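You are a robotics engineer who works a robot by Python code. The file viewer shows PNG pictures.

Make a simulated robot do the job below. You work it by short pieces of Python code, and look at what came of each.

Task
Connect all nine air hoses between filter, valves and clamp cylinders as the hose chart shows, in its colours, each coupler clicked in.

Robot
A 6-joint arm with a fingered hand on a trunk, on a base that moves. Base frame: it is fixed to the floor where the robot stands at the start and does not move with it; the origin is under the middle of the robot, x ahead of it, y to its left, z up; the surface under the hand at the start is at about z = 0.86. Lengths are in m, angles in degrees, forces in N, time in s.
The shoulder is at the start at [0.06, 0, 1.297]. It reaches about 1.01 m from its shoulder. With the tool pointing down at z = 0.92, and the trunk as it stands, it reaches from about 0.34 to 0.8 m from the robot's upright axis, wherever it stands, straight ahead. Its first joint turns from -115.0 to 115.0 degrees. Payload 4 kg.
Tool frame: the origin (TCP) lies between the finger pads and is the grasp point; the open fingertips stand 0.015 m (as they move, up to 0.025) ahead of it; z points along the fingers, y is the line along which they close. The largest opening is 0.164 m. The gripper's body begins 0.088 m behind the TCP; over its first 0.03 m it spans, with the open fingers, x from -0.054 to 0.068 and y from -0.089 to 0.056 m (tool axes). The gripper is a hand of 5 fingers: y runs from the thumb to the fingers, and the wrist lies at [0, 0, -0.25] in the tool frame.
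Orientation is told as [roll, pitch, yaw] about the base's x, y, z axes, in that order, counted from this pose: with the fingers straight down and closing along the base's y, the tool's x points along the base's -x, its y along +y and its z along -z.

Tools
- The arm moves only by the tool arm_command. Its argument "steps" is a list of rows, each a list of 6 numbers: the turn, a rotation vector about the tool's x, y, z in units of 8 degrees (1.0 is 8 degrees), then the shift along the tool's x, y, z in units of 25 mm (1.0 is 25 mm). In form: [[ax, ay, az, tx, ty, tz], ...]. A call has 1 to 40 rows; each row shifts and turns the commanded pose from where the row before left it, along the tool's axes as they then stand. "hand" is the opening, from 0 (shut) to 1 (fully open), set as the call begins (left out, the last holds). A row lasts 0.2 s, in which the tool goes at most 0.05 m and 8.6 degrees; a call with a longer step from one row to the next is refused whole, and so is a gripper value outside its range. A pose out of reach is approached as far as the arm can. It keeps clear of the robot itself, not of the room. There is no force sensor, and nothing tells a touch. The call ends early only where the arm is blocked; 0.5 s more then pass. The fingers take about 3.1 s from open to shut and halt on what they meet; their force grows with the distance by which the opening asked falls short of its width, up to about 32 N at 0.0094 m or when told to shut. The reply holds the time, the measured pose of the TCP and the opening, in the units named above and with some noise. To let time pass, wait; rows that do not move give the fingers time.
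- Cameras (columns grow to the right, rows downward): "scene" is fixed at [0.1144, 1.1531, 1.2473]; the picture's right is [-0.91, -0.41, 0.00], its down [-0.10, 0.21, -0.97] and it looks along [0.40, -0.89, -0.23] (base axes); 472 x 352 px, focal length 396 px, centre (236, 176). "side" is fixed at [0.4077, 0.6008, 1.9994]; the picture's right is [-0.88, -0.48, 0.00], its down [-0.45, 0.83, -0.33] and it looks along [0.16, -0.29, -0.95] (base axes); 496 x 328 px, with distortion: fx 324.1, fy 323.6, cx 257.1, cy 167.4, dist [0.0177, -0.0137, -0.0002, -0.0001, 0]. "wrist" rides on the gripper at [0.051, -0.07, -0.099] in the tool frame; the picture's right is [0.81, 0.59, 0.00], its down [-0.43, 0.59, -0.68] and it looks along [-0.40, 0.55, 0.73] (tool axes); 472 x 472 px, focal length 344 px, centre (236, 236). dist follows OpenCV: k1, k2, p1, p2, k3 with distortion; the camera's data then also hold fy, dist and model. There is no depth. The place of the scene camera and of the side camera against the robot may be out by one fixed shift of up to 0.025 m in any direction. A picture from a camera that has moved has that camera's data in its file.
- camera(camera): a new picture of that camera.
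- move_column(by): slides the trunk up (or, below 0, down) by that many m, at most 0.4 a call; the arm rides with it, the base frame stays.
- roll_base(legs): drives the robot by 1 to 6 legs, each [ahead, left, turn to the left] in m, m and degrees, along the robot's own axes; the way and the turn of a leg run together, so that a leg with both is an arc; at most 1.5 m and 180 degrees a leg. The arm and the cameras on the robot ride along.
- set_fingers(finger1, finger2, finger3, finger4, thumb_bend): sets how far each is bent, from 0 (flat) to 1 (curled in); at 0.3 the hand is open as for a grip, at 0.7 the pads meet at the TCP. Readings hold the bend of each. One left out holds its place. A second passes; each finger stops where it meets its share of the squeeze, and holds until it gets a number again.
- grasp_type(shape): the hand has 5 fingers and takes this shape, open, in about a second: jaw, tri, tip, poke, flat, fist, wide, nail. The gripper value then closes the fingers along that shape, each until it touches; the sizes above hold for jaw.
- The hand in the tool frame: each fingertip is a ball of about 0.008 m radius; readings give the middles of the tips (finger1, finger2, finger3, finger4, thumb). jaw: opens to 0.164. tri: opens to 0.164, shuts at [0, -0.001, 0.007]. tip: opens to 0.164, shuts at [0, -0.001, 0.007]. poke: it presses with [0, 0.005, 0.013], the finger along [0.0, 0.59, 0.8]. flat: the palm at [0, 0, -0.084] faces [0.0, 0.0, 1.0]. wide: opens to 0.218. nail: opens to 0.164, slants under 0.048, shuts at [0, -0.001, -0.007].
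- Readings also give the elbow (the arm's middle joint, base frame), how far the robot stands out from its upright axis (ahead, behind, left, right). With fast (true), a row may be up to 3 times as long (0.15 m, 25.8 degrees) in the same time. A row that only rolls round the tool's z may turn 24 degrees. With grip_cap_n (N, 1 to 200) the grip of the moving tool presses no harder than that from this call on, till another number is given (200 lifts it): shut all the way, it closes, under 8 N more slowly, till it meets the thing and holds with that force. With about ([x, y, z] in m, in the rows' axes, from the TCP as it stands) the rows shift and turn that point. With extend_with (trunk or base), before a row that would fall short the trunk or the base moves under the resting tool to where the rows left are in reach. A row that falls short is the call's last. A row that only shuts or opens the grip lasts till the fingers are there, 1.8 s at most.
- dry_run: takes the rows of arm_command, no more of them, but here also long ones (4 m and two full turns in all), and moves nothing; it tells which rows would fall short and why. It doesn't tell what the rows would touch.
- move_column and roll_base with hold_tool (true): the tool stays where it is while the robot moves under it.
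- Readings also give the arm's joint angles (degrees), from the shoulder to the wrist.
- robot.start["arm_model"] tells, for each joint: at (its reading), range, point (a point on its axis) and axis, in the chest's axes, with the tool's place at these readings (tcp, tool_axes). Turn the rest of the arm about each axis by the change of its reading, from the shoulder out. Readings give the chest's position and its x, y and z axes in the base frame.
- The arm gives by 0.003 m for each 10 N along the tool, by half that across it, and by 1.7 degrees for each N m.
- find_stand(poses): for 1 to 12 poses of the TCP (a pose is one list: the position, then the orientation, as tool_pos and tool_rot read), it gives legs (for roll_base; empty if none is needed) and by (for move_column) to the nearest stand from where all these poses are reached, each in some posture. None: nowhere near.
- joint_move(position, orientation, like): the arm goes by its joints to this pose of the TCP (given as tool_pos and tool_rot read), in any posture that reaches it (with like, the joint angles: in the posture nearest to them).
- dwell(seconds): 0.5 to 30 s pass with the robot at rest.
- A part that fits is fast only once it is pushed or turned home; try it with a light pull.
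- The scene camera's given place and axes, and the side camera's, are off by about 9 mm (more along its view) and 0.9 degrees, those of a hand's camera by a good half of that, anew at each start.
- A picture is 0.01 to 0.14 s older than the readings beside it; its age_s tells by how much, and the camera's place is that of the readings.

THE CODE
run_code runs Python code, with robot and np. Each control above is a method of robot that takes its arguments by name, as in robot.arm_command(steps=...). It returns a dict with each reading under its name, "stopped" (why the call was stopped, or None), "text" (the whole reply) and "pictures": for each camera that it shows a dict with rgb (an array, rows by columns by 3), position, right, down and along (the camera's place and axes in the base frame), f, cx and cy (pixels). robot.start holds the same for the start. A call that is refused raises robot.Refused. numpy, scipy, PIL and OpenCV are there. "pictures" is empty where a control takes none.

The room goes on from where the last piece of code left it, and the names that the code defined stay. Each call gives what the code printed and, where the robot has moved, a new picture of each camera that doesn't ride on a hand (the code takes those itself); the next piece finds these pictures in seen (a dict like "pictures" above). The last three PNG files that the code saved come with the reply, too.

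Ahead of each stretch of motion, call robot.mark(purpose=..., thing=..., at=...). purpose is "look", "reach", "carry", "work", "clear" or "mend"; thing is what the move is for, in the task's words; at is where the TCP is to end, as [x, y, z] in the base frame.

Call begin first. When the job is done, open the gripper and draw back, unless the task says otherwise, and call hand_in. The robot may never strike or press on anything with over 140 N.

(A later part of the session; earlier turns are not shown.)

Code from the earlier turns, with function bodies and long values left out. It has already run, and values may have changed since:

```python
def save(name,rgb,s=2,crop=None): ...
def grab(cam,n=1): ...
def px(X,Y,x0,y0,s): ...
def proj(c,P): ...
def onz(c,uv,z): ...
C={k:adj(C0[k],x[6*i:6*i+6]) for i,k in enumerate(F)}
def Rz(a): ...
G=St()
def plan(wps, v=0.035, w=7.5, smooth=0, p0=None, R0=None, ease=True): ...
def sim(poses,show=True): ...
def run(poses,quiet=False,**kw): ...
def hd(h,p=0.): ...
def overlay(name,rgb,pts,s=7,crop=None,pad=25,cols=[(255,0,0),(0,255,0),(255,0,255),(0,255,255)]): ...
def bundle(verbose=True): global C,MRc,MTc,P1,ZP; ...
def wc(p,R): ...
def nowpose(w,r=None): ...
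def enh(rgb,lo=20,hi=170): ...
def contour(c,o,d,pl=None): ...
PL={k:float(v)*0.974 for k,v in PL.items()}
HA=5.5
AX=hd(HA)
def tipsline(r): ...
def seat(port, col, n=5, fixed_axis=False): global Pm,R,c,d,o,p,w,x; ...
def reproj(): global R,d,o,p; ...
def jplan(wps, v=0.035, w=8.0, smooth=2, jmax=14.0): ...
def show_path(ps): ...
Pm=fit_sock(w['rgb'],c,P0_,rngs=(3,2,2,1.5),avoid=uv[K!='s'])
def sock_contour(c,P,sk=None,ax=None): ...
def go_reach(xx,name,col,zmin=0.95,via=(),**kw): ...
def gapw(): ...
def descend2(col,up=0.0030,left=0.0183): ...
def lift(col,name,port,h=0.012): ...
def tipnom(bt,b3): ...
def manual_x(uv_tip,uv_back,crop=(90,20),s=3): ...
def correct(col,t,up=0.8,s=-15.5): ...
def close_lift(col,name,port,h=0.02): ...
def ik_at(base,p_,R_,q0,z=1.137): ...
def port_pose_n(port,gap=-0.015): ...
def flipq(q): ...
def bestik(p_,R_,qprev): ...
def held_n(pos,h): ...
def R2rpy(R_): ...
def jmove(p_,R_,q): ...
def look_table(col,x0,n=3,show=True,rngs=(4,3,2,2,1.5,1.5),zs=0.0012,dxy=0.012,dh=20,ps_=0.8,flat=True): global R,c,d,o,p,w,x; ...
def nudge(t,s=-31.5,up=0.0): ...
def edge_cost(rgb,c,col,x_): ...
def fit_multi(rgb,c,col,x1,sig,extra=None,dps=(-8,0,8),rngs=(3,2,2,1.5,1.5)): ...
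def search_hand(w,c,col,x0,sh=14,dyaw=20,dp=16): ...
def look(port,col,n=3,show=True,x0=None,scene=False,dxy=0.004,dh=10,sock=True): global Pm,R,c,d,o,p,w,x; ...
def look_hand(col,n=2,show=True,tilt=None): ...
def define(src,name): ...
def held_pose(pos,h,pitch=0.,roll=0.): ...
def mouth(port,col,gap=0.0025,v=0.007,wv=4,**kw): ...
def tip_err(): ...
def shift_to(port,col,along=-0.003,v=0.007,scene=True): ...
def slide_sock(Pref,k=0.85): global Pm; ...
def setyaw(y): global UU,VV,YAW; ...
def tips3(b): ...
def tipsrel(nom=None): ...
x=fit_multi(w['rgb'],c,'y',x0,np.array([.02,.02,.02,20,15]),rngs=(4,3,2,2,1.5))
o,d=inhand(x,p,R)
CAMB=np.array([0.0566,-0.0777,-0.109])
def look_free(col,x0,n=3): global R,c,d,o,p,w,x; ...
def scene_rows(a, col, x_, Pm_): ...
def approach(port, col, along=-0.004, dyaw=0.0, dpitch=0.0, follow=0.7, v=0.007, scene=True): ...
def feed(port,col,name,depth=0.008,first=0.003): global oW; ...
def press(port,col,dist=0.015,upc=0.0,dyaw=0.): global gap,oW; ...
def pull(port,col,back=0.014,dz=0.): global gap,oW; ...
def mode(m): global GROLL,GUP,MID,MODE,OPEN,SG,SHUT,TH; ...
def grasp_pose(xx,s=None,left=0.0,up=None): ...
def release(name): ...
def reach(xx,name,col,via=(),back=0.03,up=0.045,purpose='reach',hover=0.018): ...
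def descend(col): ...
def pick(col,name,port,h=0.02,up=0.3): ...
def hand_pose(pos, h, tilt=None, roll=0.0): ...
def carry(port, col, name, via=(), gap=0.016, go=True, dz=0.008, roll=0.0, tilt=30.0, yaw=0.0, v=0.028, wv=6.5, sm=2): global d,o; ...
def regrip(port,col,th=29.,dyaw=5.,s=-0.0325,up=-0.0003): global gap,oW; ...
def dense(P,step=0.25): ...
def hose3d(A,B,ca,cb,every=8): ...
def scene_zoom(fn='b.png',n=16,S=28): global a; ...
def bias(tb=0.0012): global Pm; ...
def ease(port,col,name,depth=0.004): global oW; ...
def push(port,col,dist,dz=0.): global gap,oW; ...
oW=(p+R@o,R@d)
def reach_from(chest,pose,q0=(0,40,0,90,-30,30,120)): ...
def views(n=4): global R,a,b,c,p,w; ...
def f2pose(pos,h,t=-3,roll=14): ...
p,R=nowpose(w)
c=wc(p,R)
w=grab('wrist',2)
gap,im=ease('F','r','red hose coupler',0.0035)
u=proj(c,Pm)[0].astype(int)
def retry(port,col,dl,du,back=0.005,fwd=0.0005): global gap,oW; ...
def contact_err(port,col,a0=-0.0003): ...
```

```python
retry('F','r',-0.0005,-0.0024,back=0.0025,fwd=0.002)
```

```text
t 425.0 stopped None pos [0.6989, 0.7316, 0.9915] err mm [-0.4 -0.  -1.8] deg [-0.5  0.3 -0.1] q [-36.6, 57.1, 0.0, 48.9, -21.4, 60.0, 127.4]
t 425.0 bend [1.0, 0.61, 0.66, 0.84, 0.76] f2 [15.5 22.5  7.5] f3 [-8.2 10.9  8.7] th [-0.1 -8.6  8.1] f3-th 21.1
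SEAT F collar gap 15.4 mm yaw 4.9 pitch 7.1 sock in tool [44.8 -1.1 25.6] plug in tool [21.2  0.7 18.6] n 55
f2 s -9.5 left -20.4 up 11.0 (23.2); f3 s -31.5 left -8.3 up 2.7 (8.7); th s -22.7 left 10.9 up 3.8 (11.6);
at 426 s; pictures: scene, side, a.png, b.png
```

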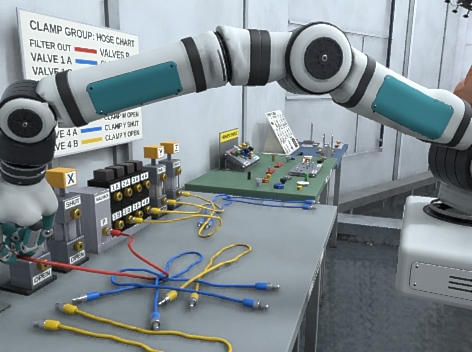

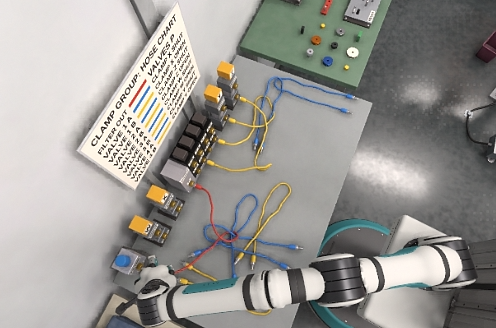

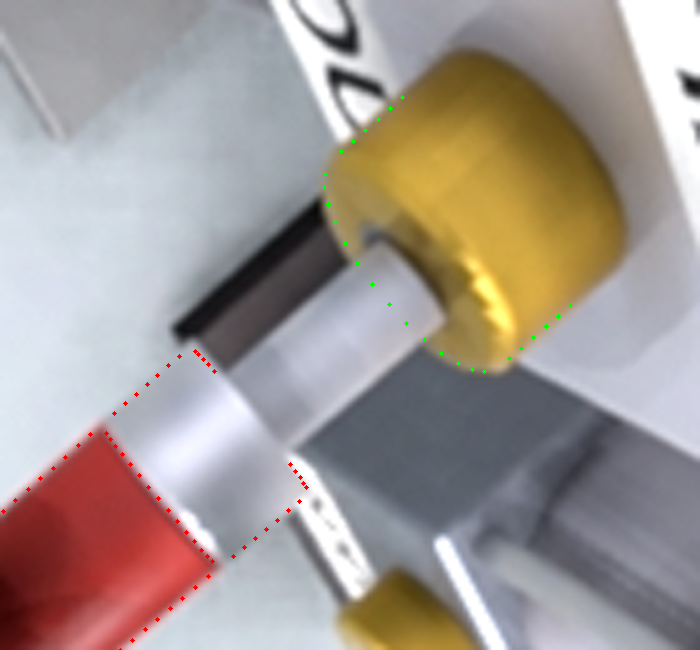

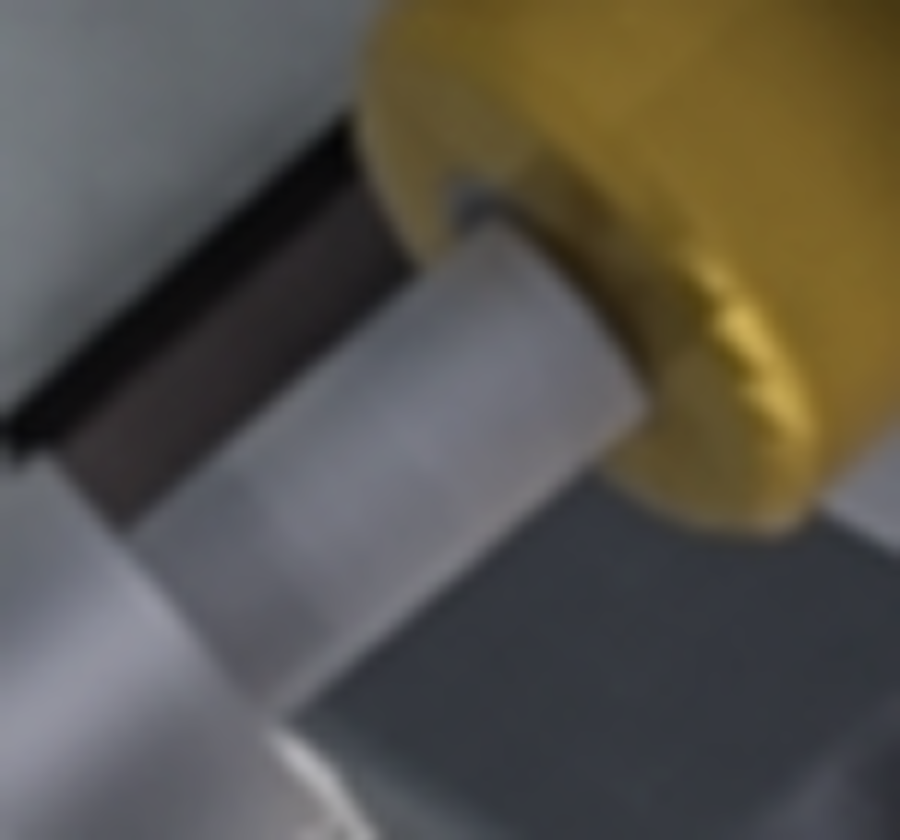

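```python
A=Rz(HA); p0=G.p.copy(); xb=x.copy()
r=run(plan([(p0+A@[-0.002,0.002,0.005],G.R),(p0+A@[-0.004,0.002,0.005],G.R),(p0+A@[-0.009,0.001,0.003],G.R)],v=0.003,smooth=0.3)); tipsline(r)
robot.dwell(seconds=0.5)
def look3(port,col,x0=None,tb=0.003,n=5,scene=False):
    look(port,col,n=n,x0=x.copy() if x0 is None else x0,dxy=0.004,dh=10,scene=scene); bias(tb)
x0=xb.copy(); x0[:3]+=A@[-0.003,0.001,0.002]; x0[4]=3
look3('F','r',x0)
```

```text
t 427.8 stopped None pos [0.6914, 0.7324, 0.995] err mm [ 1.1  0.6 -1.3] deg [-0.3 -0.1 -0.1] q [-37.1, 55.1, 0.0, 52.0, -22.0, 58.9, 128.5]
t 427.8 bend [1.0, 0.61, 0.66, 0.84, 0.76] f2 [15.5 22.5  7.5] f3 [-8.2 10.9  8.7] th [-0.1 -8.6  8.1] f3-th 21.1
costs [(43.7, np.float64(11.6)), (44.6, np.float64(11.6)), (44.8, np.float64(11.6)), (45.4, np.float64(11.6)), (46.1, np.float64(11.5))] fit [0.7206 0.734  0.9881] [10.9 11.6] {'s': (26, 0.27), 'f': (15, -0.03), 'h': (4, -0.03), 'c': (13, -0.13), 'n': (20, -0.31), 'e': (7, 0.35), 't': (7, -0.14)} sd [0.09 0.17 0.22 0.31 0.35]
inhand [23.3  0.9 17.4] tilt 11.4 yaw 20.6
f2 s -10.6 left -20.6 up 9.6 (22.7); f3 s -33.1 left -8.2 up 3.3 (8.8); th s -24.2 left 11.0 up 4.2 (11.8); 
sock [0.7503 0.7382 0.9843] d [ 0.2 -0.3 -0.5] {'o': (12, -0.06), 'r': (10, -0.03), 'd': (24, -0.16)} sd [0.12 0.14 0.2 ]
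  vs map [ 0.6 -0.6 -0.5]
tip-sock along,left,up mm [-6.6  0.9  8.6] yaw 5.4 pitch 11.6
biased err [-5.5 -1.   5.9]
at 429 s; pictures: scene, side, a.png
```

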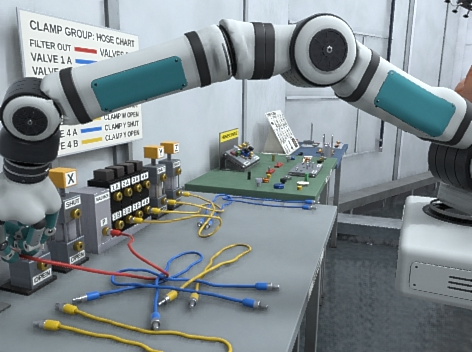

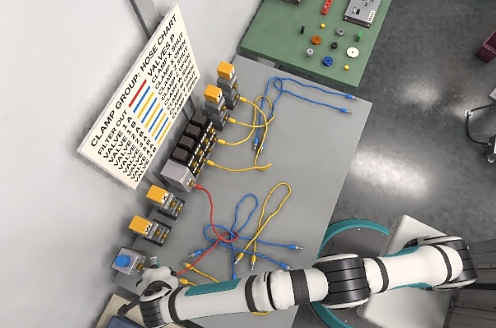

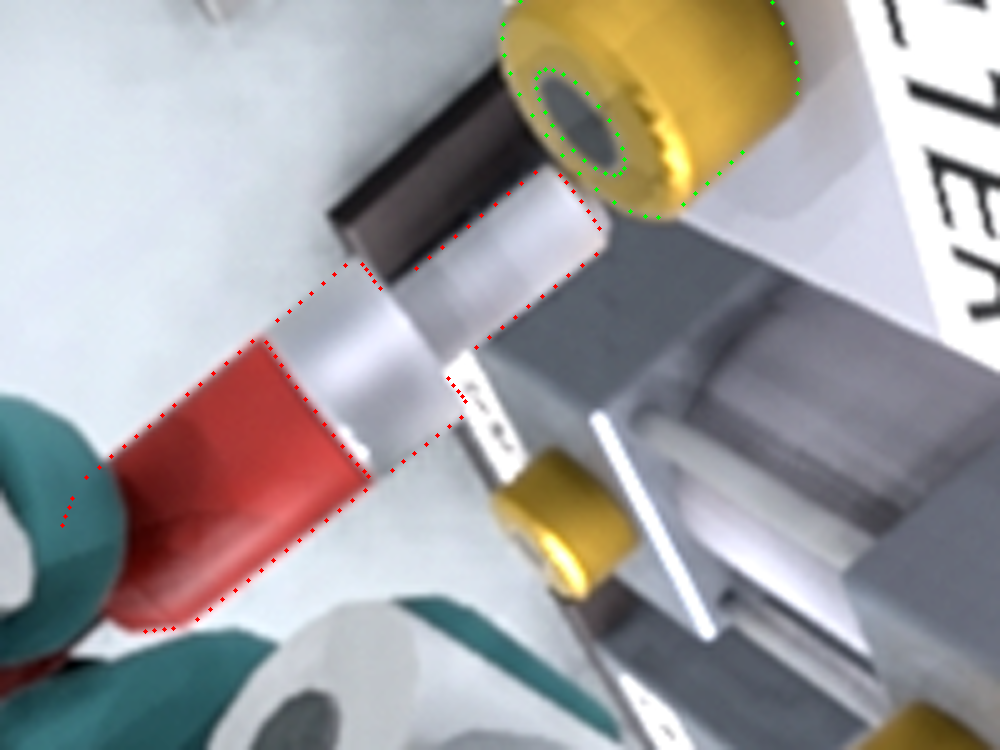

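```python
def centre(port,col,along=-0.003,tb=0.003,scene=False):
    e=tip_err(); dv=Rz(HA)@(np.array([along,0,0])-e); x0=x.copy(); x0[:3]+=dv
    r=run(plan([(G.p+dv,G.R)],v=0.004,smooth=0.3)); look3(port,col,x0,tb,scene=scene)
centre('F','r')
```

```text
t 430.0 stopped None pos [0.6957, 0.7342, 0.9911] err mm [3.  1.2 0.7] deg [-0.2  0.1 -0.1] q [-37.0, 56.1, 0.0, 51.0, -21.9, 58.9, 128.4]
costs [(41.9, np.float64(12.7)), (42.3, np.float64(12.7)), (42.3, np.float64(12.7)), (42.4, np.float64(12.7)), (43.1, np.float64(11.6))] fit [0.724  0.7359 0.9829] [11.8 12.7] {'s': (26, 0.2), 'f': (15, -0.14), 'h': (4, -0.45), 'c': (14, -0.07), 'n': (20, -0.38), 'e': (10, -0.13), 't': (7, 0.05)} sd [0.09 0.18 0.23 0.29 0.32]
inhand [23.5  1.  17.6] tilt 10.0 yaw 21.4
f2 s -10.9 left -20.3 up 9.8 (22.6); f3 s -33.3 left -7.6 up 4.1 (8.6); th s -24.1 left 11.5 up 5.0 (12.5); 
sock [0.7505 0.7391 0.985 ] d [-0.2  0.1  0.2] {'o': (12, -0.04), 'r': (8, -0.13), 'd': (19, -0.27)} sd [0.12 0.15 0.2 ]
  vs map [0.8 0.3 0.2]
tip-sock along,left,up mm [-3.5  2.   3.2] yaw 6.3 pitch 12.7
biased err [-2.4  0.   0.5]
at 430 s; pictures: scene, side, a.png
```

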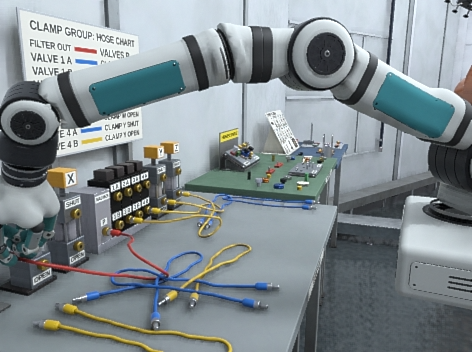

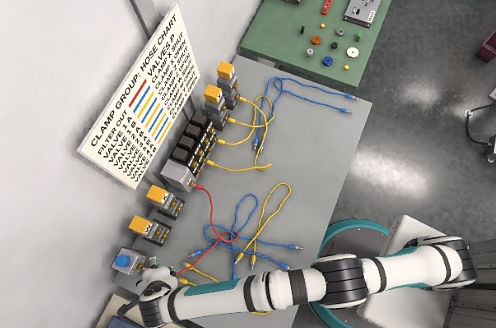

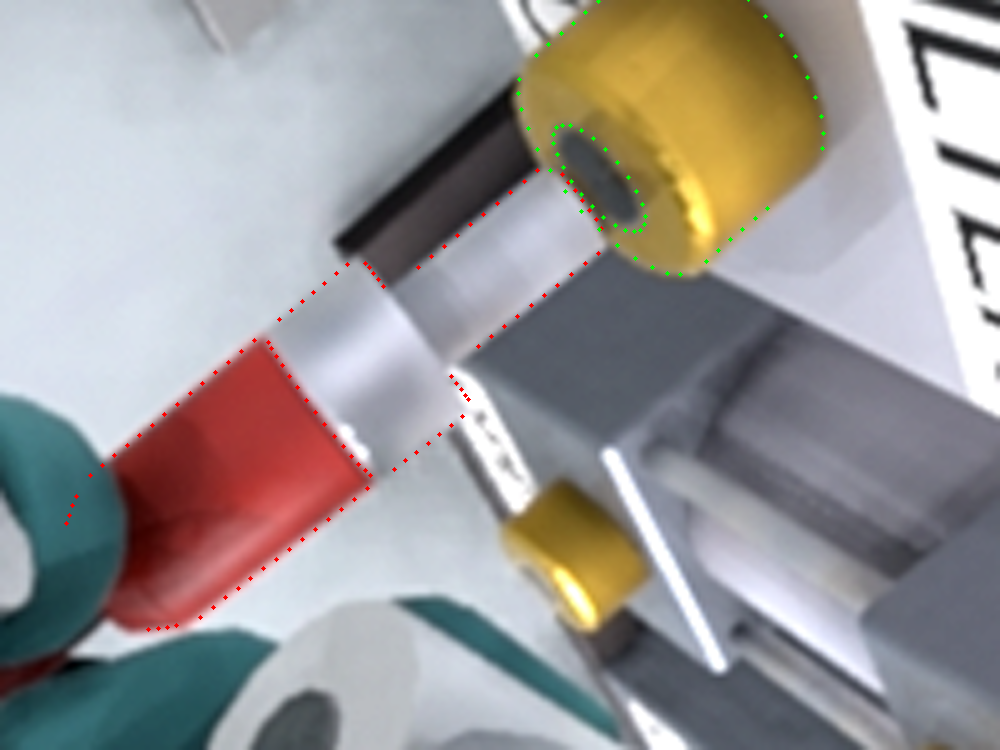

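```python
print(((p-G.p)*1e3).round(1))
L=G.log[-40:]
for i in range(1,len(L)):
    dv=L[i][0]-L[i-1][0]; print((dv*1e3).round(1),((np.array(L[i][2])-L[i][0])*1e3).round(1))
```

```text
[ 2.7  2.  -0.5]
[ 47.3 193.8  11. ] [-0.9  0.5 -0.3]
[9.3 0.9 0.7] [-1.9  1.   0. ]
[16.9  1.5  0.3] [-10.7   0.2  -1.1]
[-16.4  -1.6   1.5] [-0.1  1.5 -0.4]
[ 0.7 -0.5 -0.5] [-1.1  1.  -1.2]
[7.5 2.1 0.7] [-1.5 -0.1  0. ]
[8.5 0.8 0. ] [-2.6  0.8 -0.8]
[-3.4 -2.8 -3.1] [-0.9  0.4 -2.3]
[19.4  1.9 -0.3] [-7.5  2.6 -0.4]
[-15.1  -1.5   0. ] [1.9 0.3 0.2]
[-60.2 -57.6  49.9] [-0.3  0.6 -1.1]
[ -5.5   0.  -89.3] [ 1.3 -0.7  0.3]
[ 0.   0.  -1.2] [ 1.2 -0.   1.2]
[-39.6 -36.9  11.5] [ 0.3  0.8 -1.3]
[-25.3  -0.3 115. ] [1.9 0.2 1.4]
[  -5.7  -10.9 -111. ] [ 1.3 -1.6 -1.3]
[53. 59. -2.] [ 0.9  0.1 -1. ]
[ 8.1 29.9 -2. ] [ 1.6  1.3 -1.3]
[44.7 56.3  7.8] [ 3.3 -1.2  3.4]
[-26.6  66.2  56.7] [ 1.4  0.7 -1. ]
[ 12.6  -6.6 -58.9] [ 1.8 -0.5 -0.3]
[-76.   71.2   0. ] [ 1.7  0.9 -1.8]
[ 41.  -27.1  39.5] [ 2.3 -0.4 -0.5]
[ 14.6  -9.4 -37.3] [ 1.6 -0.7 -0.5]
[  1.8   2.1 -17.6] [ 2.7 -1.1  0.4]
[-0.7 -0.4 -1.5] [ 2.7 -0.1 -0.6]
[ 0.  0. 25.] [ 0.9  0.3 -0.9]
[  0.   0. -19.] [2.2 0.8 0.7]
[ 0.7  2.2 -6. ] [ 0.2 -0.6  0.6]
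[ 0.  0. 20.] [ 1.7 -0.3 -1.3]
[ -4.4 198.2  71. ] [ 3.   0.  -1.2]
[ 12.  -32.1  25. ] [ 2.1  0.  -1.6]
[7.8 4.5 4.1] [ 1.   0.3 -0.8]
[ 3.6 -3.9 -4.1] [-0.  -0.1 -0.9]
[6.2 2.2 1.4] [-0.3 -0.9 -1.1]
[0.4 1.2 2. ] [-0.1  0.2 -1. ]
[ 2.  -0.3 -2.4] [-0.4 -0.  -1.8]
[-9.1  0.1  3. ] [ 1.1  0.6 -1.3]
[ 2.4  1.2 -5.9] [3.  1.2 0.7]
at 430 s; pictures: none, as the robot has not moved
```

```python
r=run([(G.p+Rz(HA)@[0.002,0.0005,0.0003],G.R)]); look3('F','r',x.copy()); print(((p-G.p)*1e3).round(1))
```

```text
t 430.6 stopped None pos [0.6956, 0.7346, 0.9903] err mm [ 0.9  0.9 -0.4] deg [-0.2  0.1 -0.1] q [-37.0, 56.6, 0.0, 50.1, -21.8, 59.3, 128.2]
costs [(39.9, np.float64(12.8)), (40.0, np.float64(12.8)), (40.0, np.float64(12.8)), (40.0, np.float64(12.8)), (40.0, np.float64(12.8))] fit [0.7246 0.7362 0.9833] [12.5 12.8] {'s': (26, 0.2), 'f': (15, -0.04), 'h': (4, -0.54), 'c': (14, -0.05), 'n': (20, -0.33), 'e': (10, -0.09), 't': (7, 0.07)} sd [0.09 0.18 0.23 0.28 0.31]
inhand [23.5  0.8 17.6] tilt 9.8 yaw 21.9
f2 s -11.0 left -20.4 up 9.8 (22.7); f3 s -33.4 left -7.5 up 4.2 (8.6); th s -24.1 left 11.5 up 5.1 (12.5); 
sock [0.7494 0.7383 0.9853] d [-0.5  0.5  0.5] {'o': (12, -0.01), 'r': (8, -0.05), 'd': (13, -0.2)} sd [0.13 0.16 0.21]
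  vs map [-0.3 -0.5  0.5]
tip-sock along,left,up mm [-1.7  3.1  3.2] yaw 7.0 pitch 12.8
biased err [-0.7  1.1  0.6]
[ 1.4  1.4 -0.4]
at 431 s; pictures: scene, side, a.png
```

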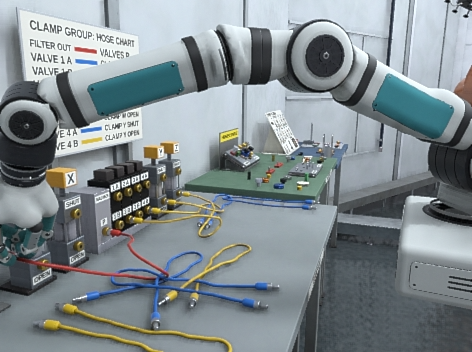

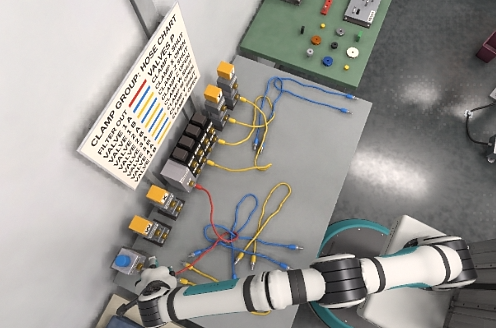

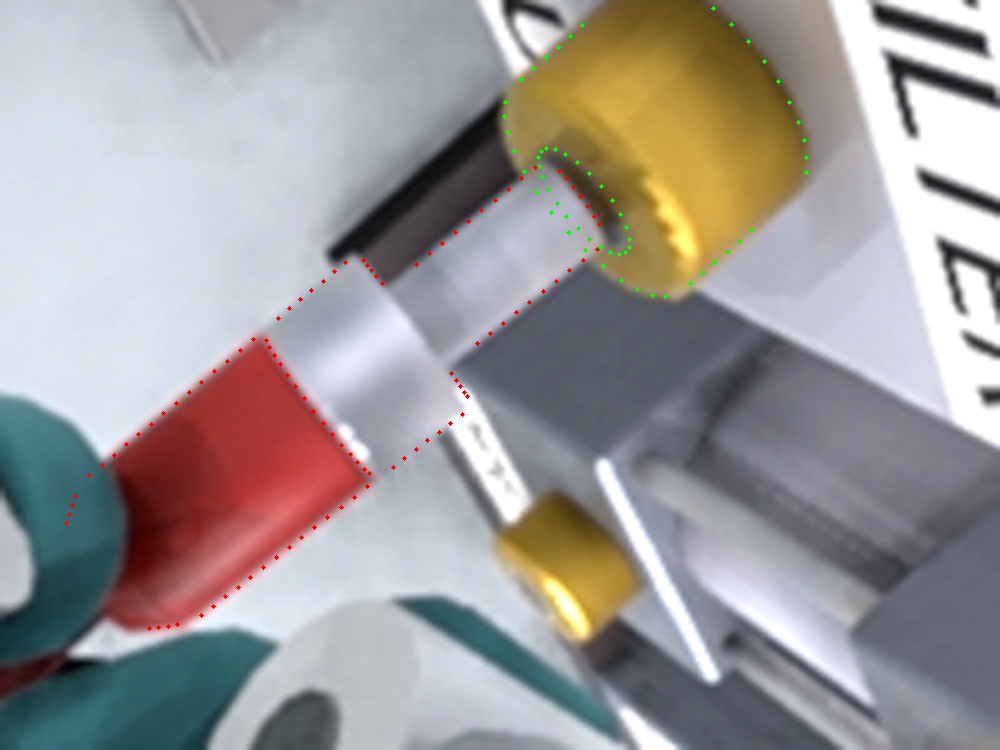

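```python
def step(port,col,dv):
    global oW,gap
    dv=Rz(HA)@np.array(dv); oW=(p+R@o+dv*0.6,R@d)
    r=run(plan([(G.p+dv,G.R)],v=0.002)); tipsline(r); reproj(); gap,im=seat(port,col)
    u=proj(c,Pm)[0].astype(int); save('b.png',enh(w['rgb'],5,230),12,(u[0]-45,u[1]-25,u[0]+30,u[1]+45))
robot.mark(purpose='work',thing='red hose coupler',at=[float(v) for v in G.p+AX*0.016])
step('F','r',[0.004,-0.0006,-0.0002])
```

```text
t 431.6 stopped None pos [0.6979, 0.7333, 0.9891] err mm [-0.8 -0.1 -1.4] deg [-0.5  0.2 -0.1] q [-36.8, 57.4, 0.0, 48.7, -21.6, 59.9, 127.7]
t 431.6 bend [1.0, 0.61, 0.66, 0.84, 0.76] f2 [15.5 22.5  7.5] f3 [-8.2 10.9  8.7] th [-0.1 -8.6  8.1] f3-th 21.1
SEAT F collar gap 15.2 mm yaw 3.2 pitch 8.7 sock in tool [45.4  1.3 23.6] plug in tool [21.6  1.8 17.7] n 53
f2 s -8.7 left -19.8 up 10.0 (22.2); f3 s -31.2 left -8.3 up 2.4 (8.6); th s -23.1 left 11.2 up 3.4 (11.7);
at 432 s; pictures: scene, side, a.png, b.png
```

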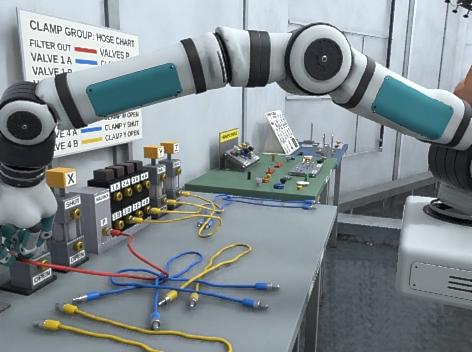

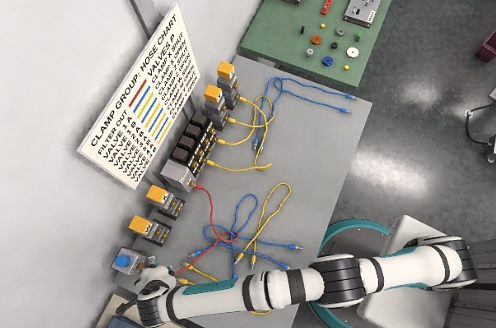

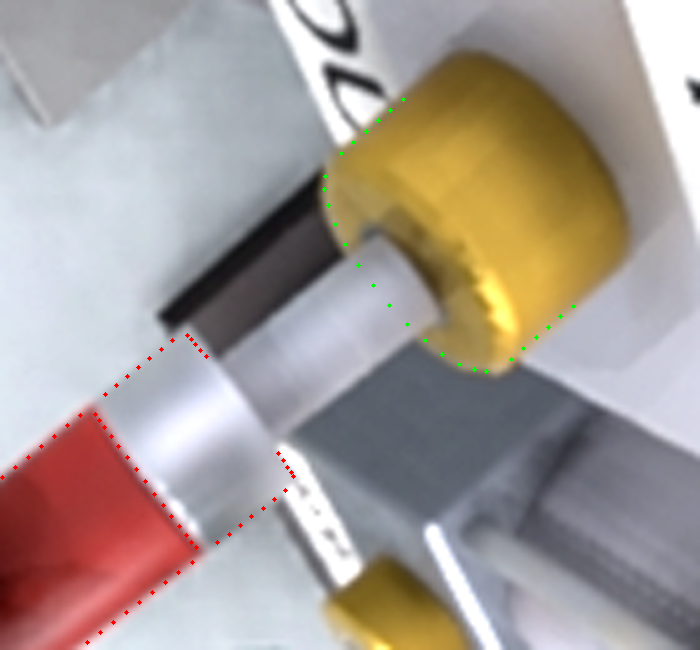

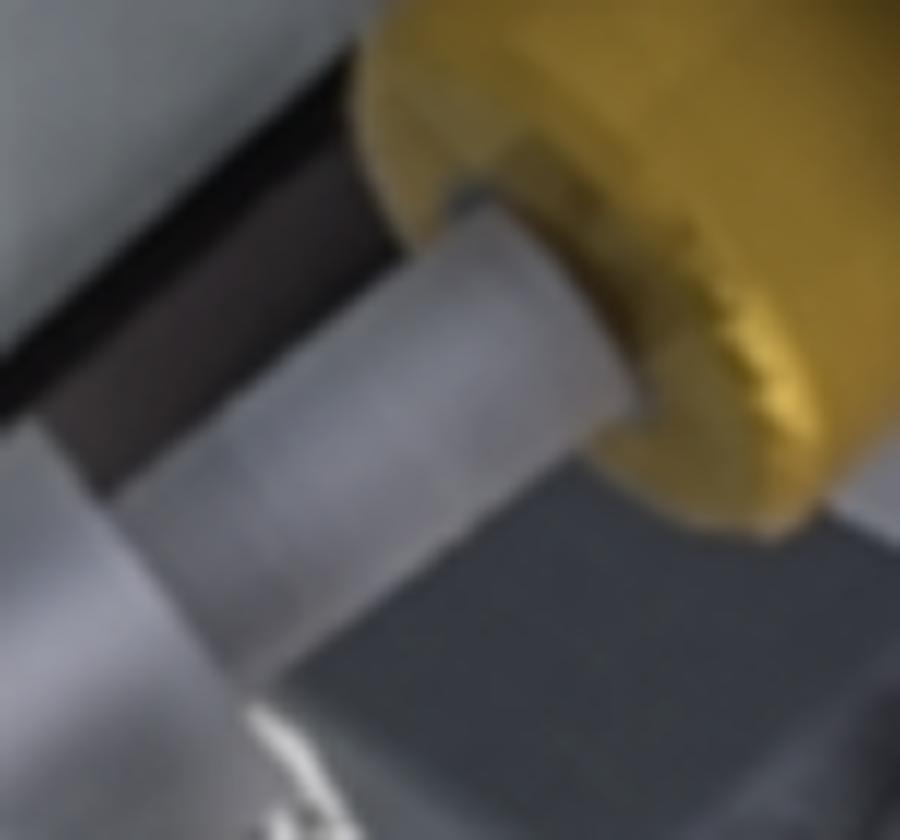

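```python
dv=Rz(HA)@np.array([0.001,0.004,0.008]); oW=(Pm-AX*0.023,AX)
r=run(plan([(G.p+dv,G.R)],v=0.002)); tipsline(r); reproj(); gap,im=seat('F','r')
u=proj(c,Pm)[0].astype(int); save('b.png',enh(w['rgb'],5,230),12,(u[0]-45,u[1]-25,u[0]+30,u[1]+45))
```

```text
t 432.9 stopped None pos [0.7017, 0.739, 0.9978] err mm [ 2.4  1.5 -0.7] deg [-0.3  0.1 -0.1] q [-37.0, 58.0, 0.0, 46.5, -21.3, 61.4, 127.2]
t 432.9 bend [1.0, 0.61, 0.7, 0.84, 0.77] f2 [15.5 22.5  7.5] f3 [-5.7  6.9  6.4] th [ 0.5 -6.2  7.3] f3-th 14.5
SEAT F collar gap 6.1 mm yaw 0.6 pitch 0.1 sock in tool [38.6  3.4 31.3] plug in tool [24.5  3.5 25.7] n 10
f2 s -15.3 left -17.2 up 15.6 (23.2); f3 s -35.3 left -2.6 up 6.6 (7.1); th s -29.2 left 10.6 up 6.5 (12.4);
at 434 s; pictures: scene, side, a.png, b.png
```

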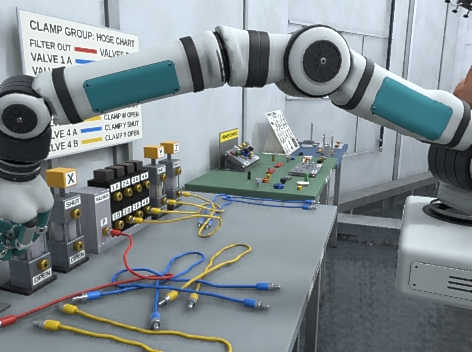

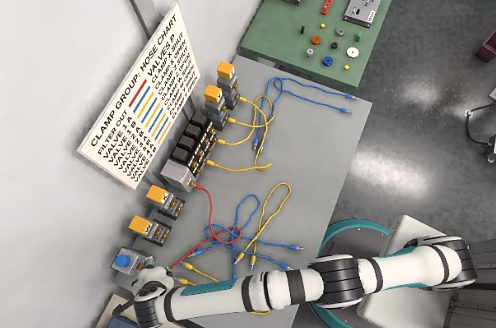

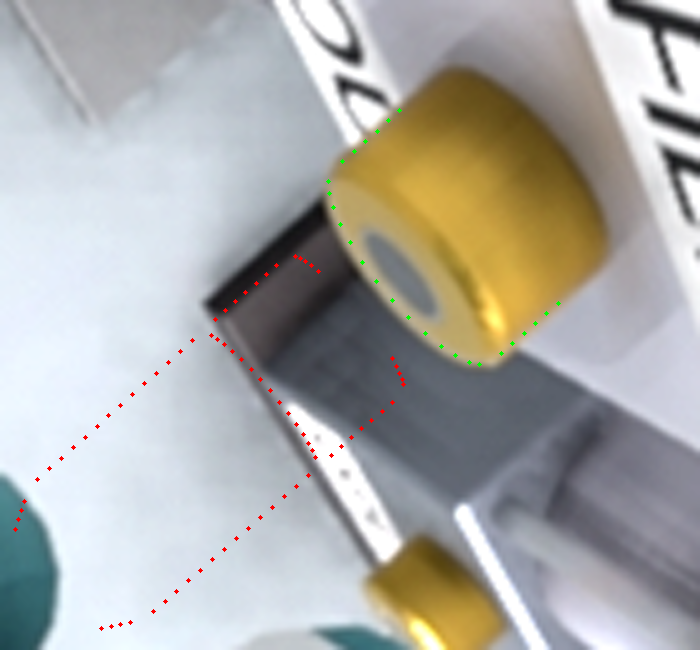

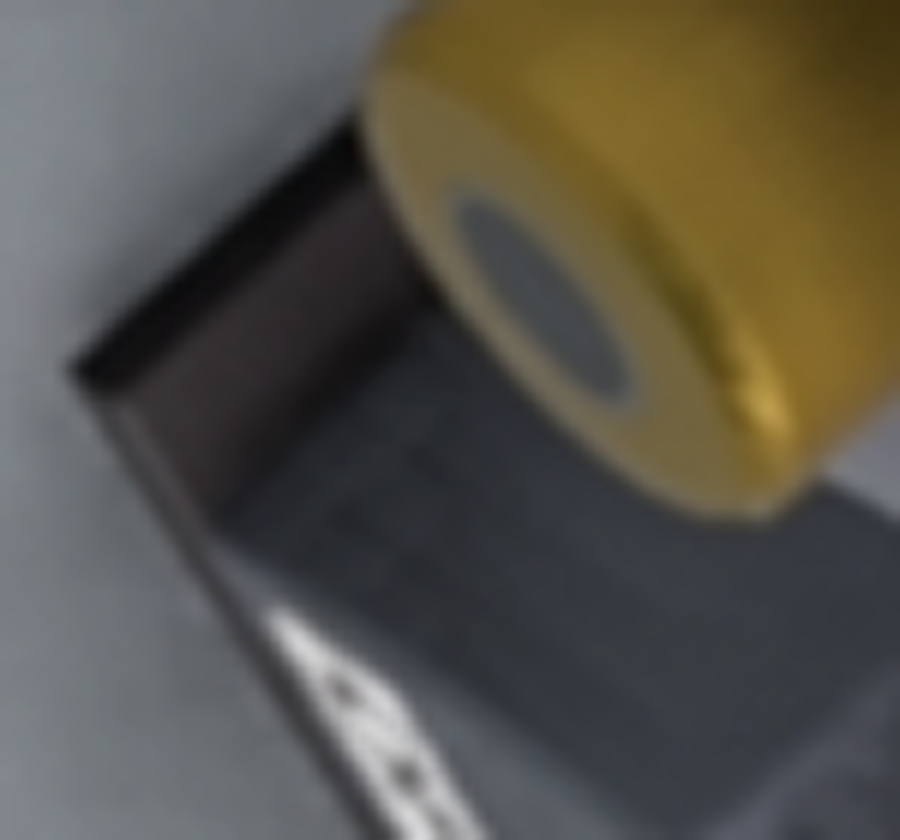

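```python
w=grab('wrist',3); p,R=nowpose(w); c=wc(p,R); save('a.png',w['rgb'],2)
a=grab('scene',6); save('b.png',a['rgb'],5,(0,200,300,352)); b=grab('side',6); save('c.png',b['rgb'],6,(120,150,330,320))
```

```text
at 439 s; pictures: a.png, b.png, c.png
```

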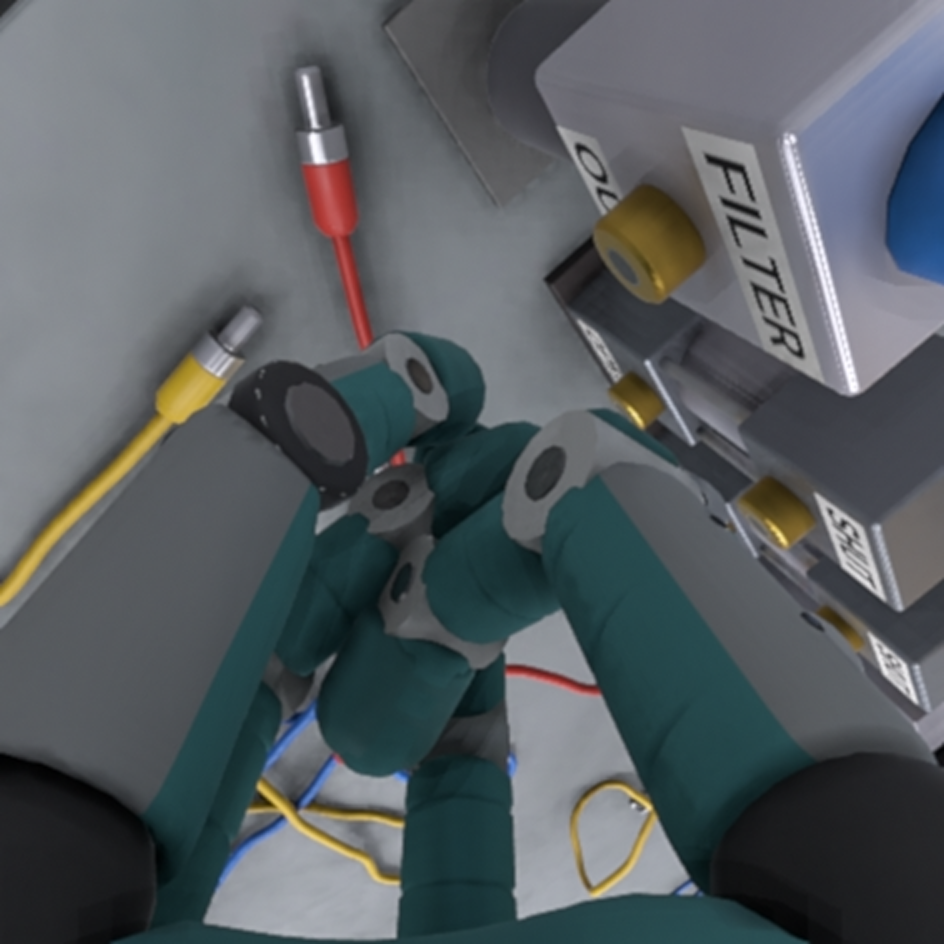

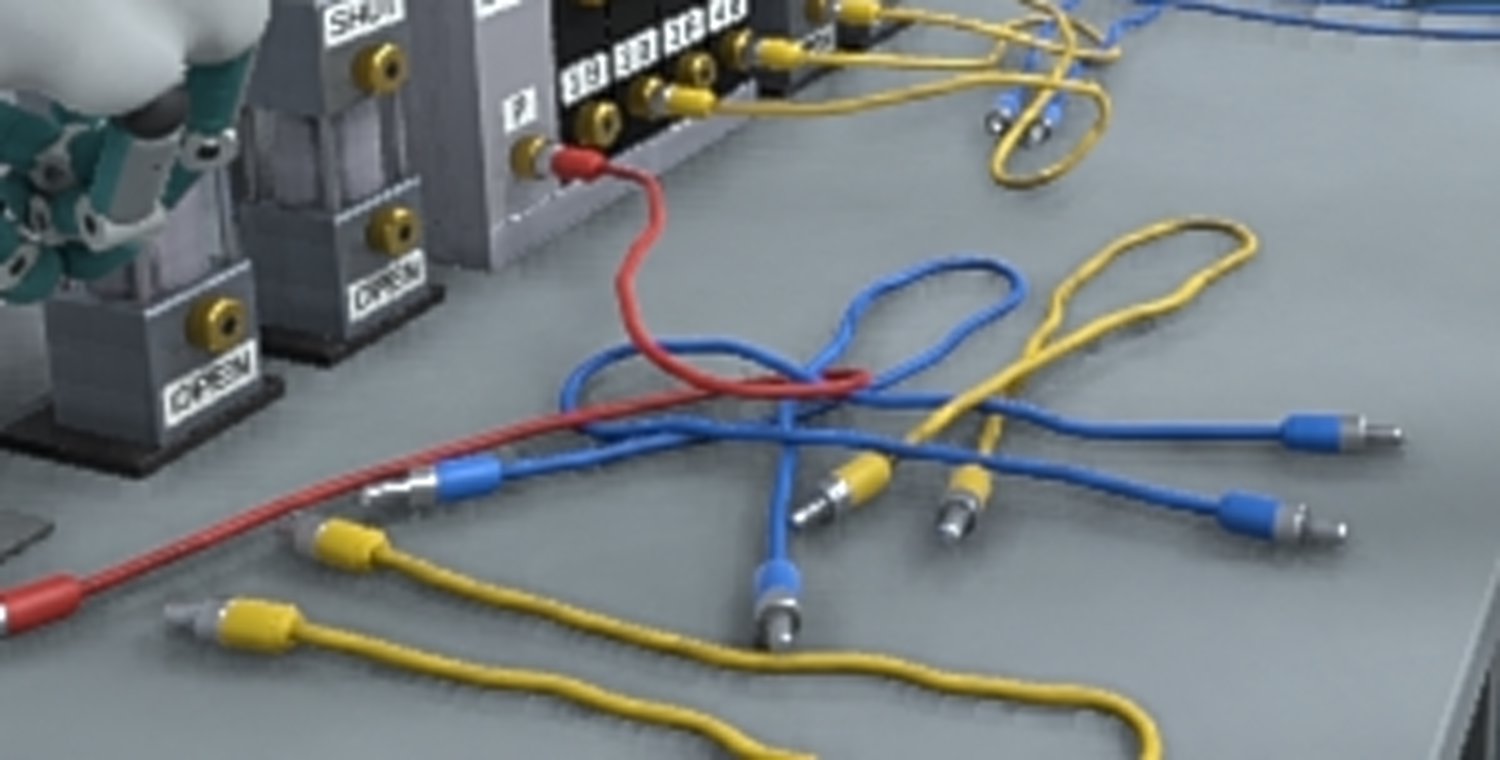

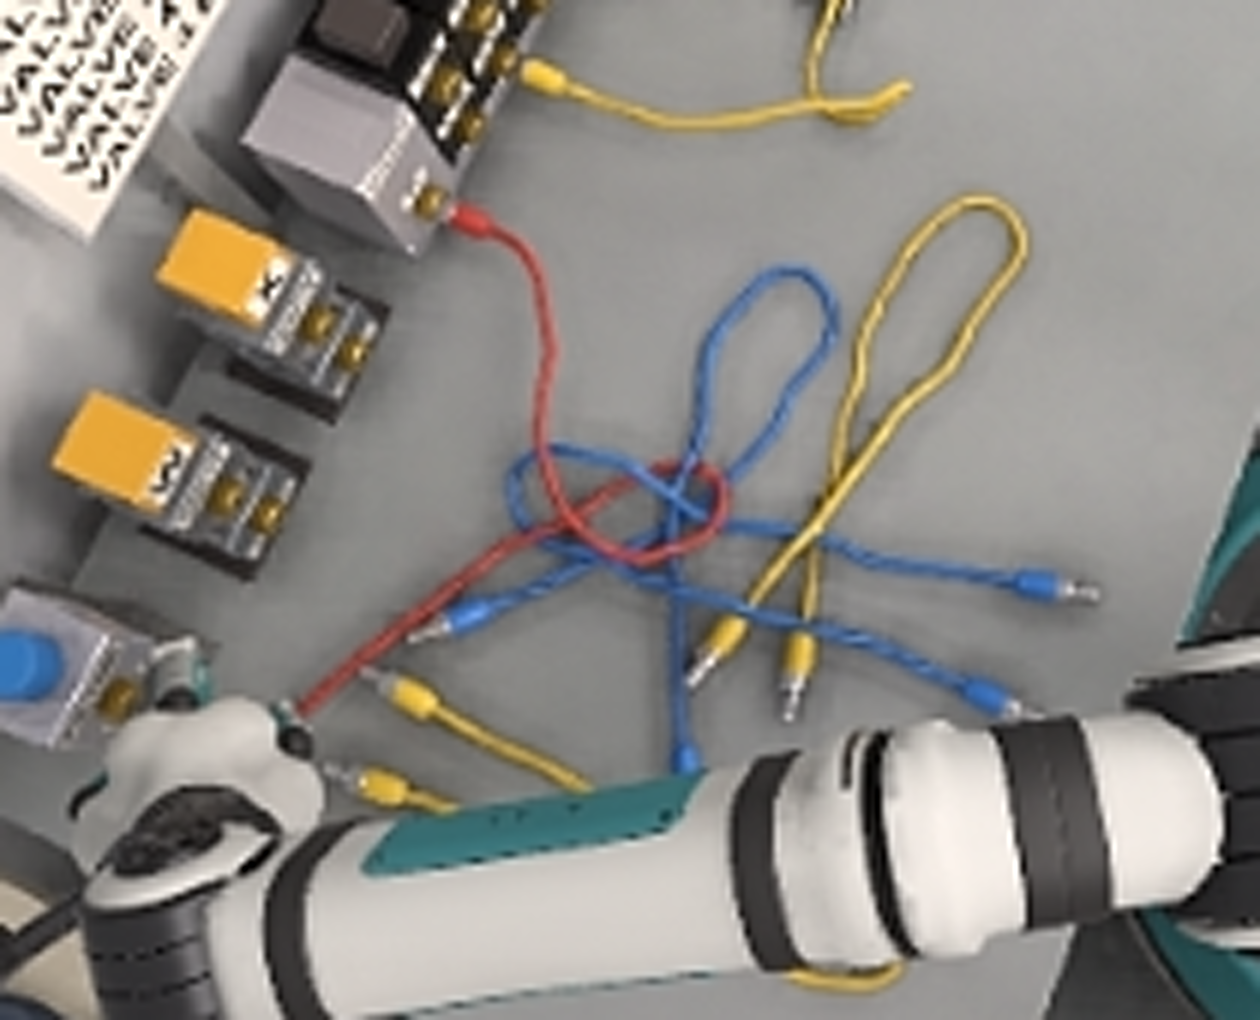

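```python
A=[px(*u,120,150,6) for u in [(490,222),(522,245),(542,290),(550,350),(543,420),(552,480),(575,525),(612,555),(670,552),(715,525),(724,495)]]
B=[px(*u,0,200,5) for u in [(605,165),(640,175),(657,205),(642,250),(625,290),(635,335),(665,365),(710,386),(780,391),(845,386),(870,378)]]
H=hose3d(A,B,C['side'],C['scene'],every=45); print(H.round(3))
s0=onz(c,np.array([325,163])/2,ZP); s1=onz(c,np.array([340,235])/2,ZP); h=np.degrees(np.arctan2(*(s0-s1)[[1,0]])); print(s0.round(3),h)
bb=grab('side',3)
print('table corner',onz(C['side'],np.array([345,845])/3,0.861).round(3),onz(C['side'],np.array([620,984])/3,0.861).round(3))
for nm,u in dict(Ba1=(470,615),Ba2=(685,760),Yb1=(727,638),Yb2=(800,655),Bb2=(1037,585),Bb1=(987,695),Ya1=(415,697),Ya2=(383,788),BaU=(795,270),YbU=(980,200),BbU=(512,490)).items(): print(nm,onz(C['side'],px(*u,120,150,6),ZP).round(3))
```

```text
[[0.746 0.424 0.909 0.   ]
 [0.71  0.436 0.906 0.   ]
 [0.68  0.466 0.916 0.001]
 [0.662 0.499 0.91  0.   ]
 [0.644 0.528 0.892 0.   ]
 [0.612 0.548 0.89  0.   ]
 [0.577 0.544 0.886 0.   ]
 [0.552 0.517 0.879 0.   ]]
[0.72  0.755 0.869] 66.23501012858688
table corner [0.839 0.833 0.861] [0.498 0.802 0.861]
Ba1 [0.645 0.619 0.869]
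Ba2 [0.499 0.626 0.869]
Yb1 [0.512 0.559 0.869]
Yb2 [0.471 0.547 0.869]
Bb2 [0.373 0.448 0.869]
Bb1 [0.37  0.515 0.869]
Ya1 [0.648 0.671 0.869]
Ya2 [0.637 0.72  0.869]
BaU [0.583 0.355 0.869]
YbU [0.506 0.263 0.869]
BbU [0.662 0.548 0.869]
at 442 s; pictures: none, as the robot has not moved
```

```python
r=robot.set_fingers(finger3=0.645,thumb_bend=0.65); G.last=r; tipsline(r)
E=np.array([0.667,0.491,0.899]); pe,Re=hand_pose(E,120,15)
robot.mark(purpose='mend',thing='red hose',at=[float(v) for v in pe])
wps=[(G.p+[-0.04,-0.01,0.0],G.R,0.02,'L'),hand_pose([0.635,0.60,0.99],55,22),(pe+[-0.003,0,0.055],Re),(pe,Re,0.014,'L')]
ps=jplan(wps); Q,e=sim(ps); show_path(ps)
print(np.array([a_[0]+a_[1]@CAMB for a_ in ps[::3]]).round(3))
```

```text
t 446.5 bend [1.0, 0.61, 0.64, 0.84, 0.65] f2 [15.5 22.5  7.5] f3 [-12.2  16.5   7.1] th [  0.1 -17.2   6.5] f3-th 35.9
rows 25 qmin [-38.  34.  49. -22.  43. -45.] qmax [ -9.  56.  87.  19.  70. 130.]  zmin 0.907 zmax 0.999
rows 25 min [-38.  34.   0.  49. -22.  43. -45.] max [ -9.  56.   0.  87.  19.  70. 130.] end [ -9.  54.   0.  65.  15.  67. -45.] err 0.0 maxstep 13.4
[[  0.694   0.736   0.999  -9.848]
 [  0.657   0.714   0.994  -2.417]
 [  0.647   0.671   0.988  19.698]
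 [  0.638   0.627   0.992  42.164]
 [  0.643   0.586   0.991  65.488]
 [  0.655   0.55    0.977  88.761]
 [  0.663   0.507   0.965 112.512]
 [  0.665   0.492   0.934 120.   ]
 [  0.667   0.492   0.907 120.   ]]
[[0.694 0.832 1.108]
 [0.651 0.81  1.103]
 [0.616 0.759 1.1  ]
 [0.575 0.689 1.107]
 [0.554 0.618 1.101]
 [0.56  0.553 1.087]
 [0.577 0.473 1.077]
 [0.586 0.447 1.047]
 [0.587 0.447 1.02 ]]
at 447 s; pictures: scene, side
```

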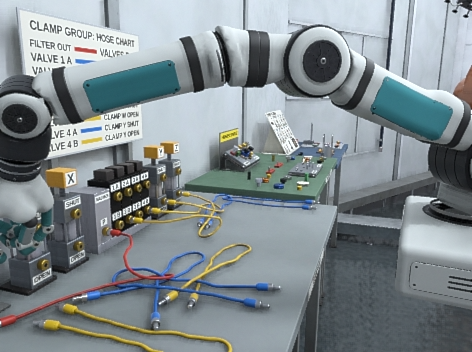

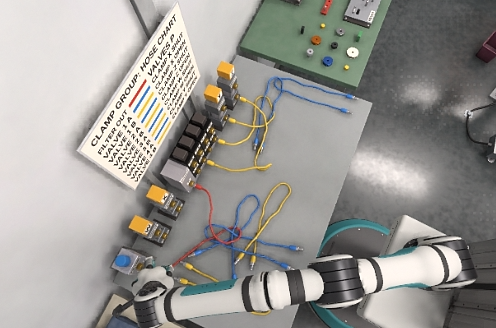

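```python
r=run(ps); tipsline(r)
def views(n=4):
    global w,p,R,c,a,b
    w=grab('wrist',3); p,R=nowpose(w); c=wc(p,R); save('a.png',w['rgb'],2)
    a=grab('scene',n); save('b.png',a['rgb'],5,(0,170,300,352)); b=grab('side',n); save('c.png',b['rgb'],5,(120,120,340,320))
views()
```

```text
t 455.0 stopped None pos [0.6682, 0.4904, 0.9053] err mm [ 1.7 -1.7 -1.3] deg [ 0.1 -0.  -0.1] q [-9.0, 54.4, 0.0, 64.5, 15.4, 67.2, -45.7]
t 455.0 bend [1.0, 0.61, 0.64, 0.84, 0.65] f2 [15.5 22.5  7.5] f3 [-12.2  16.5   7.1] th [  0.  -17.8   6.8] f3-th 36.4
at 458 s; pictures: scene, side, a.png, b.png, c.png
```

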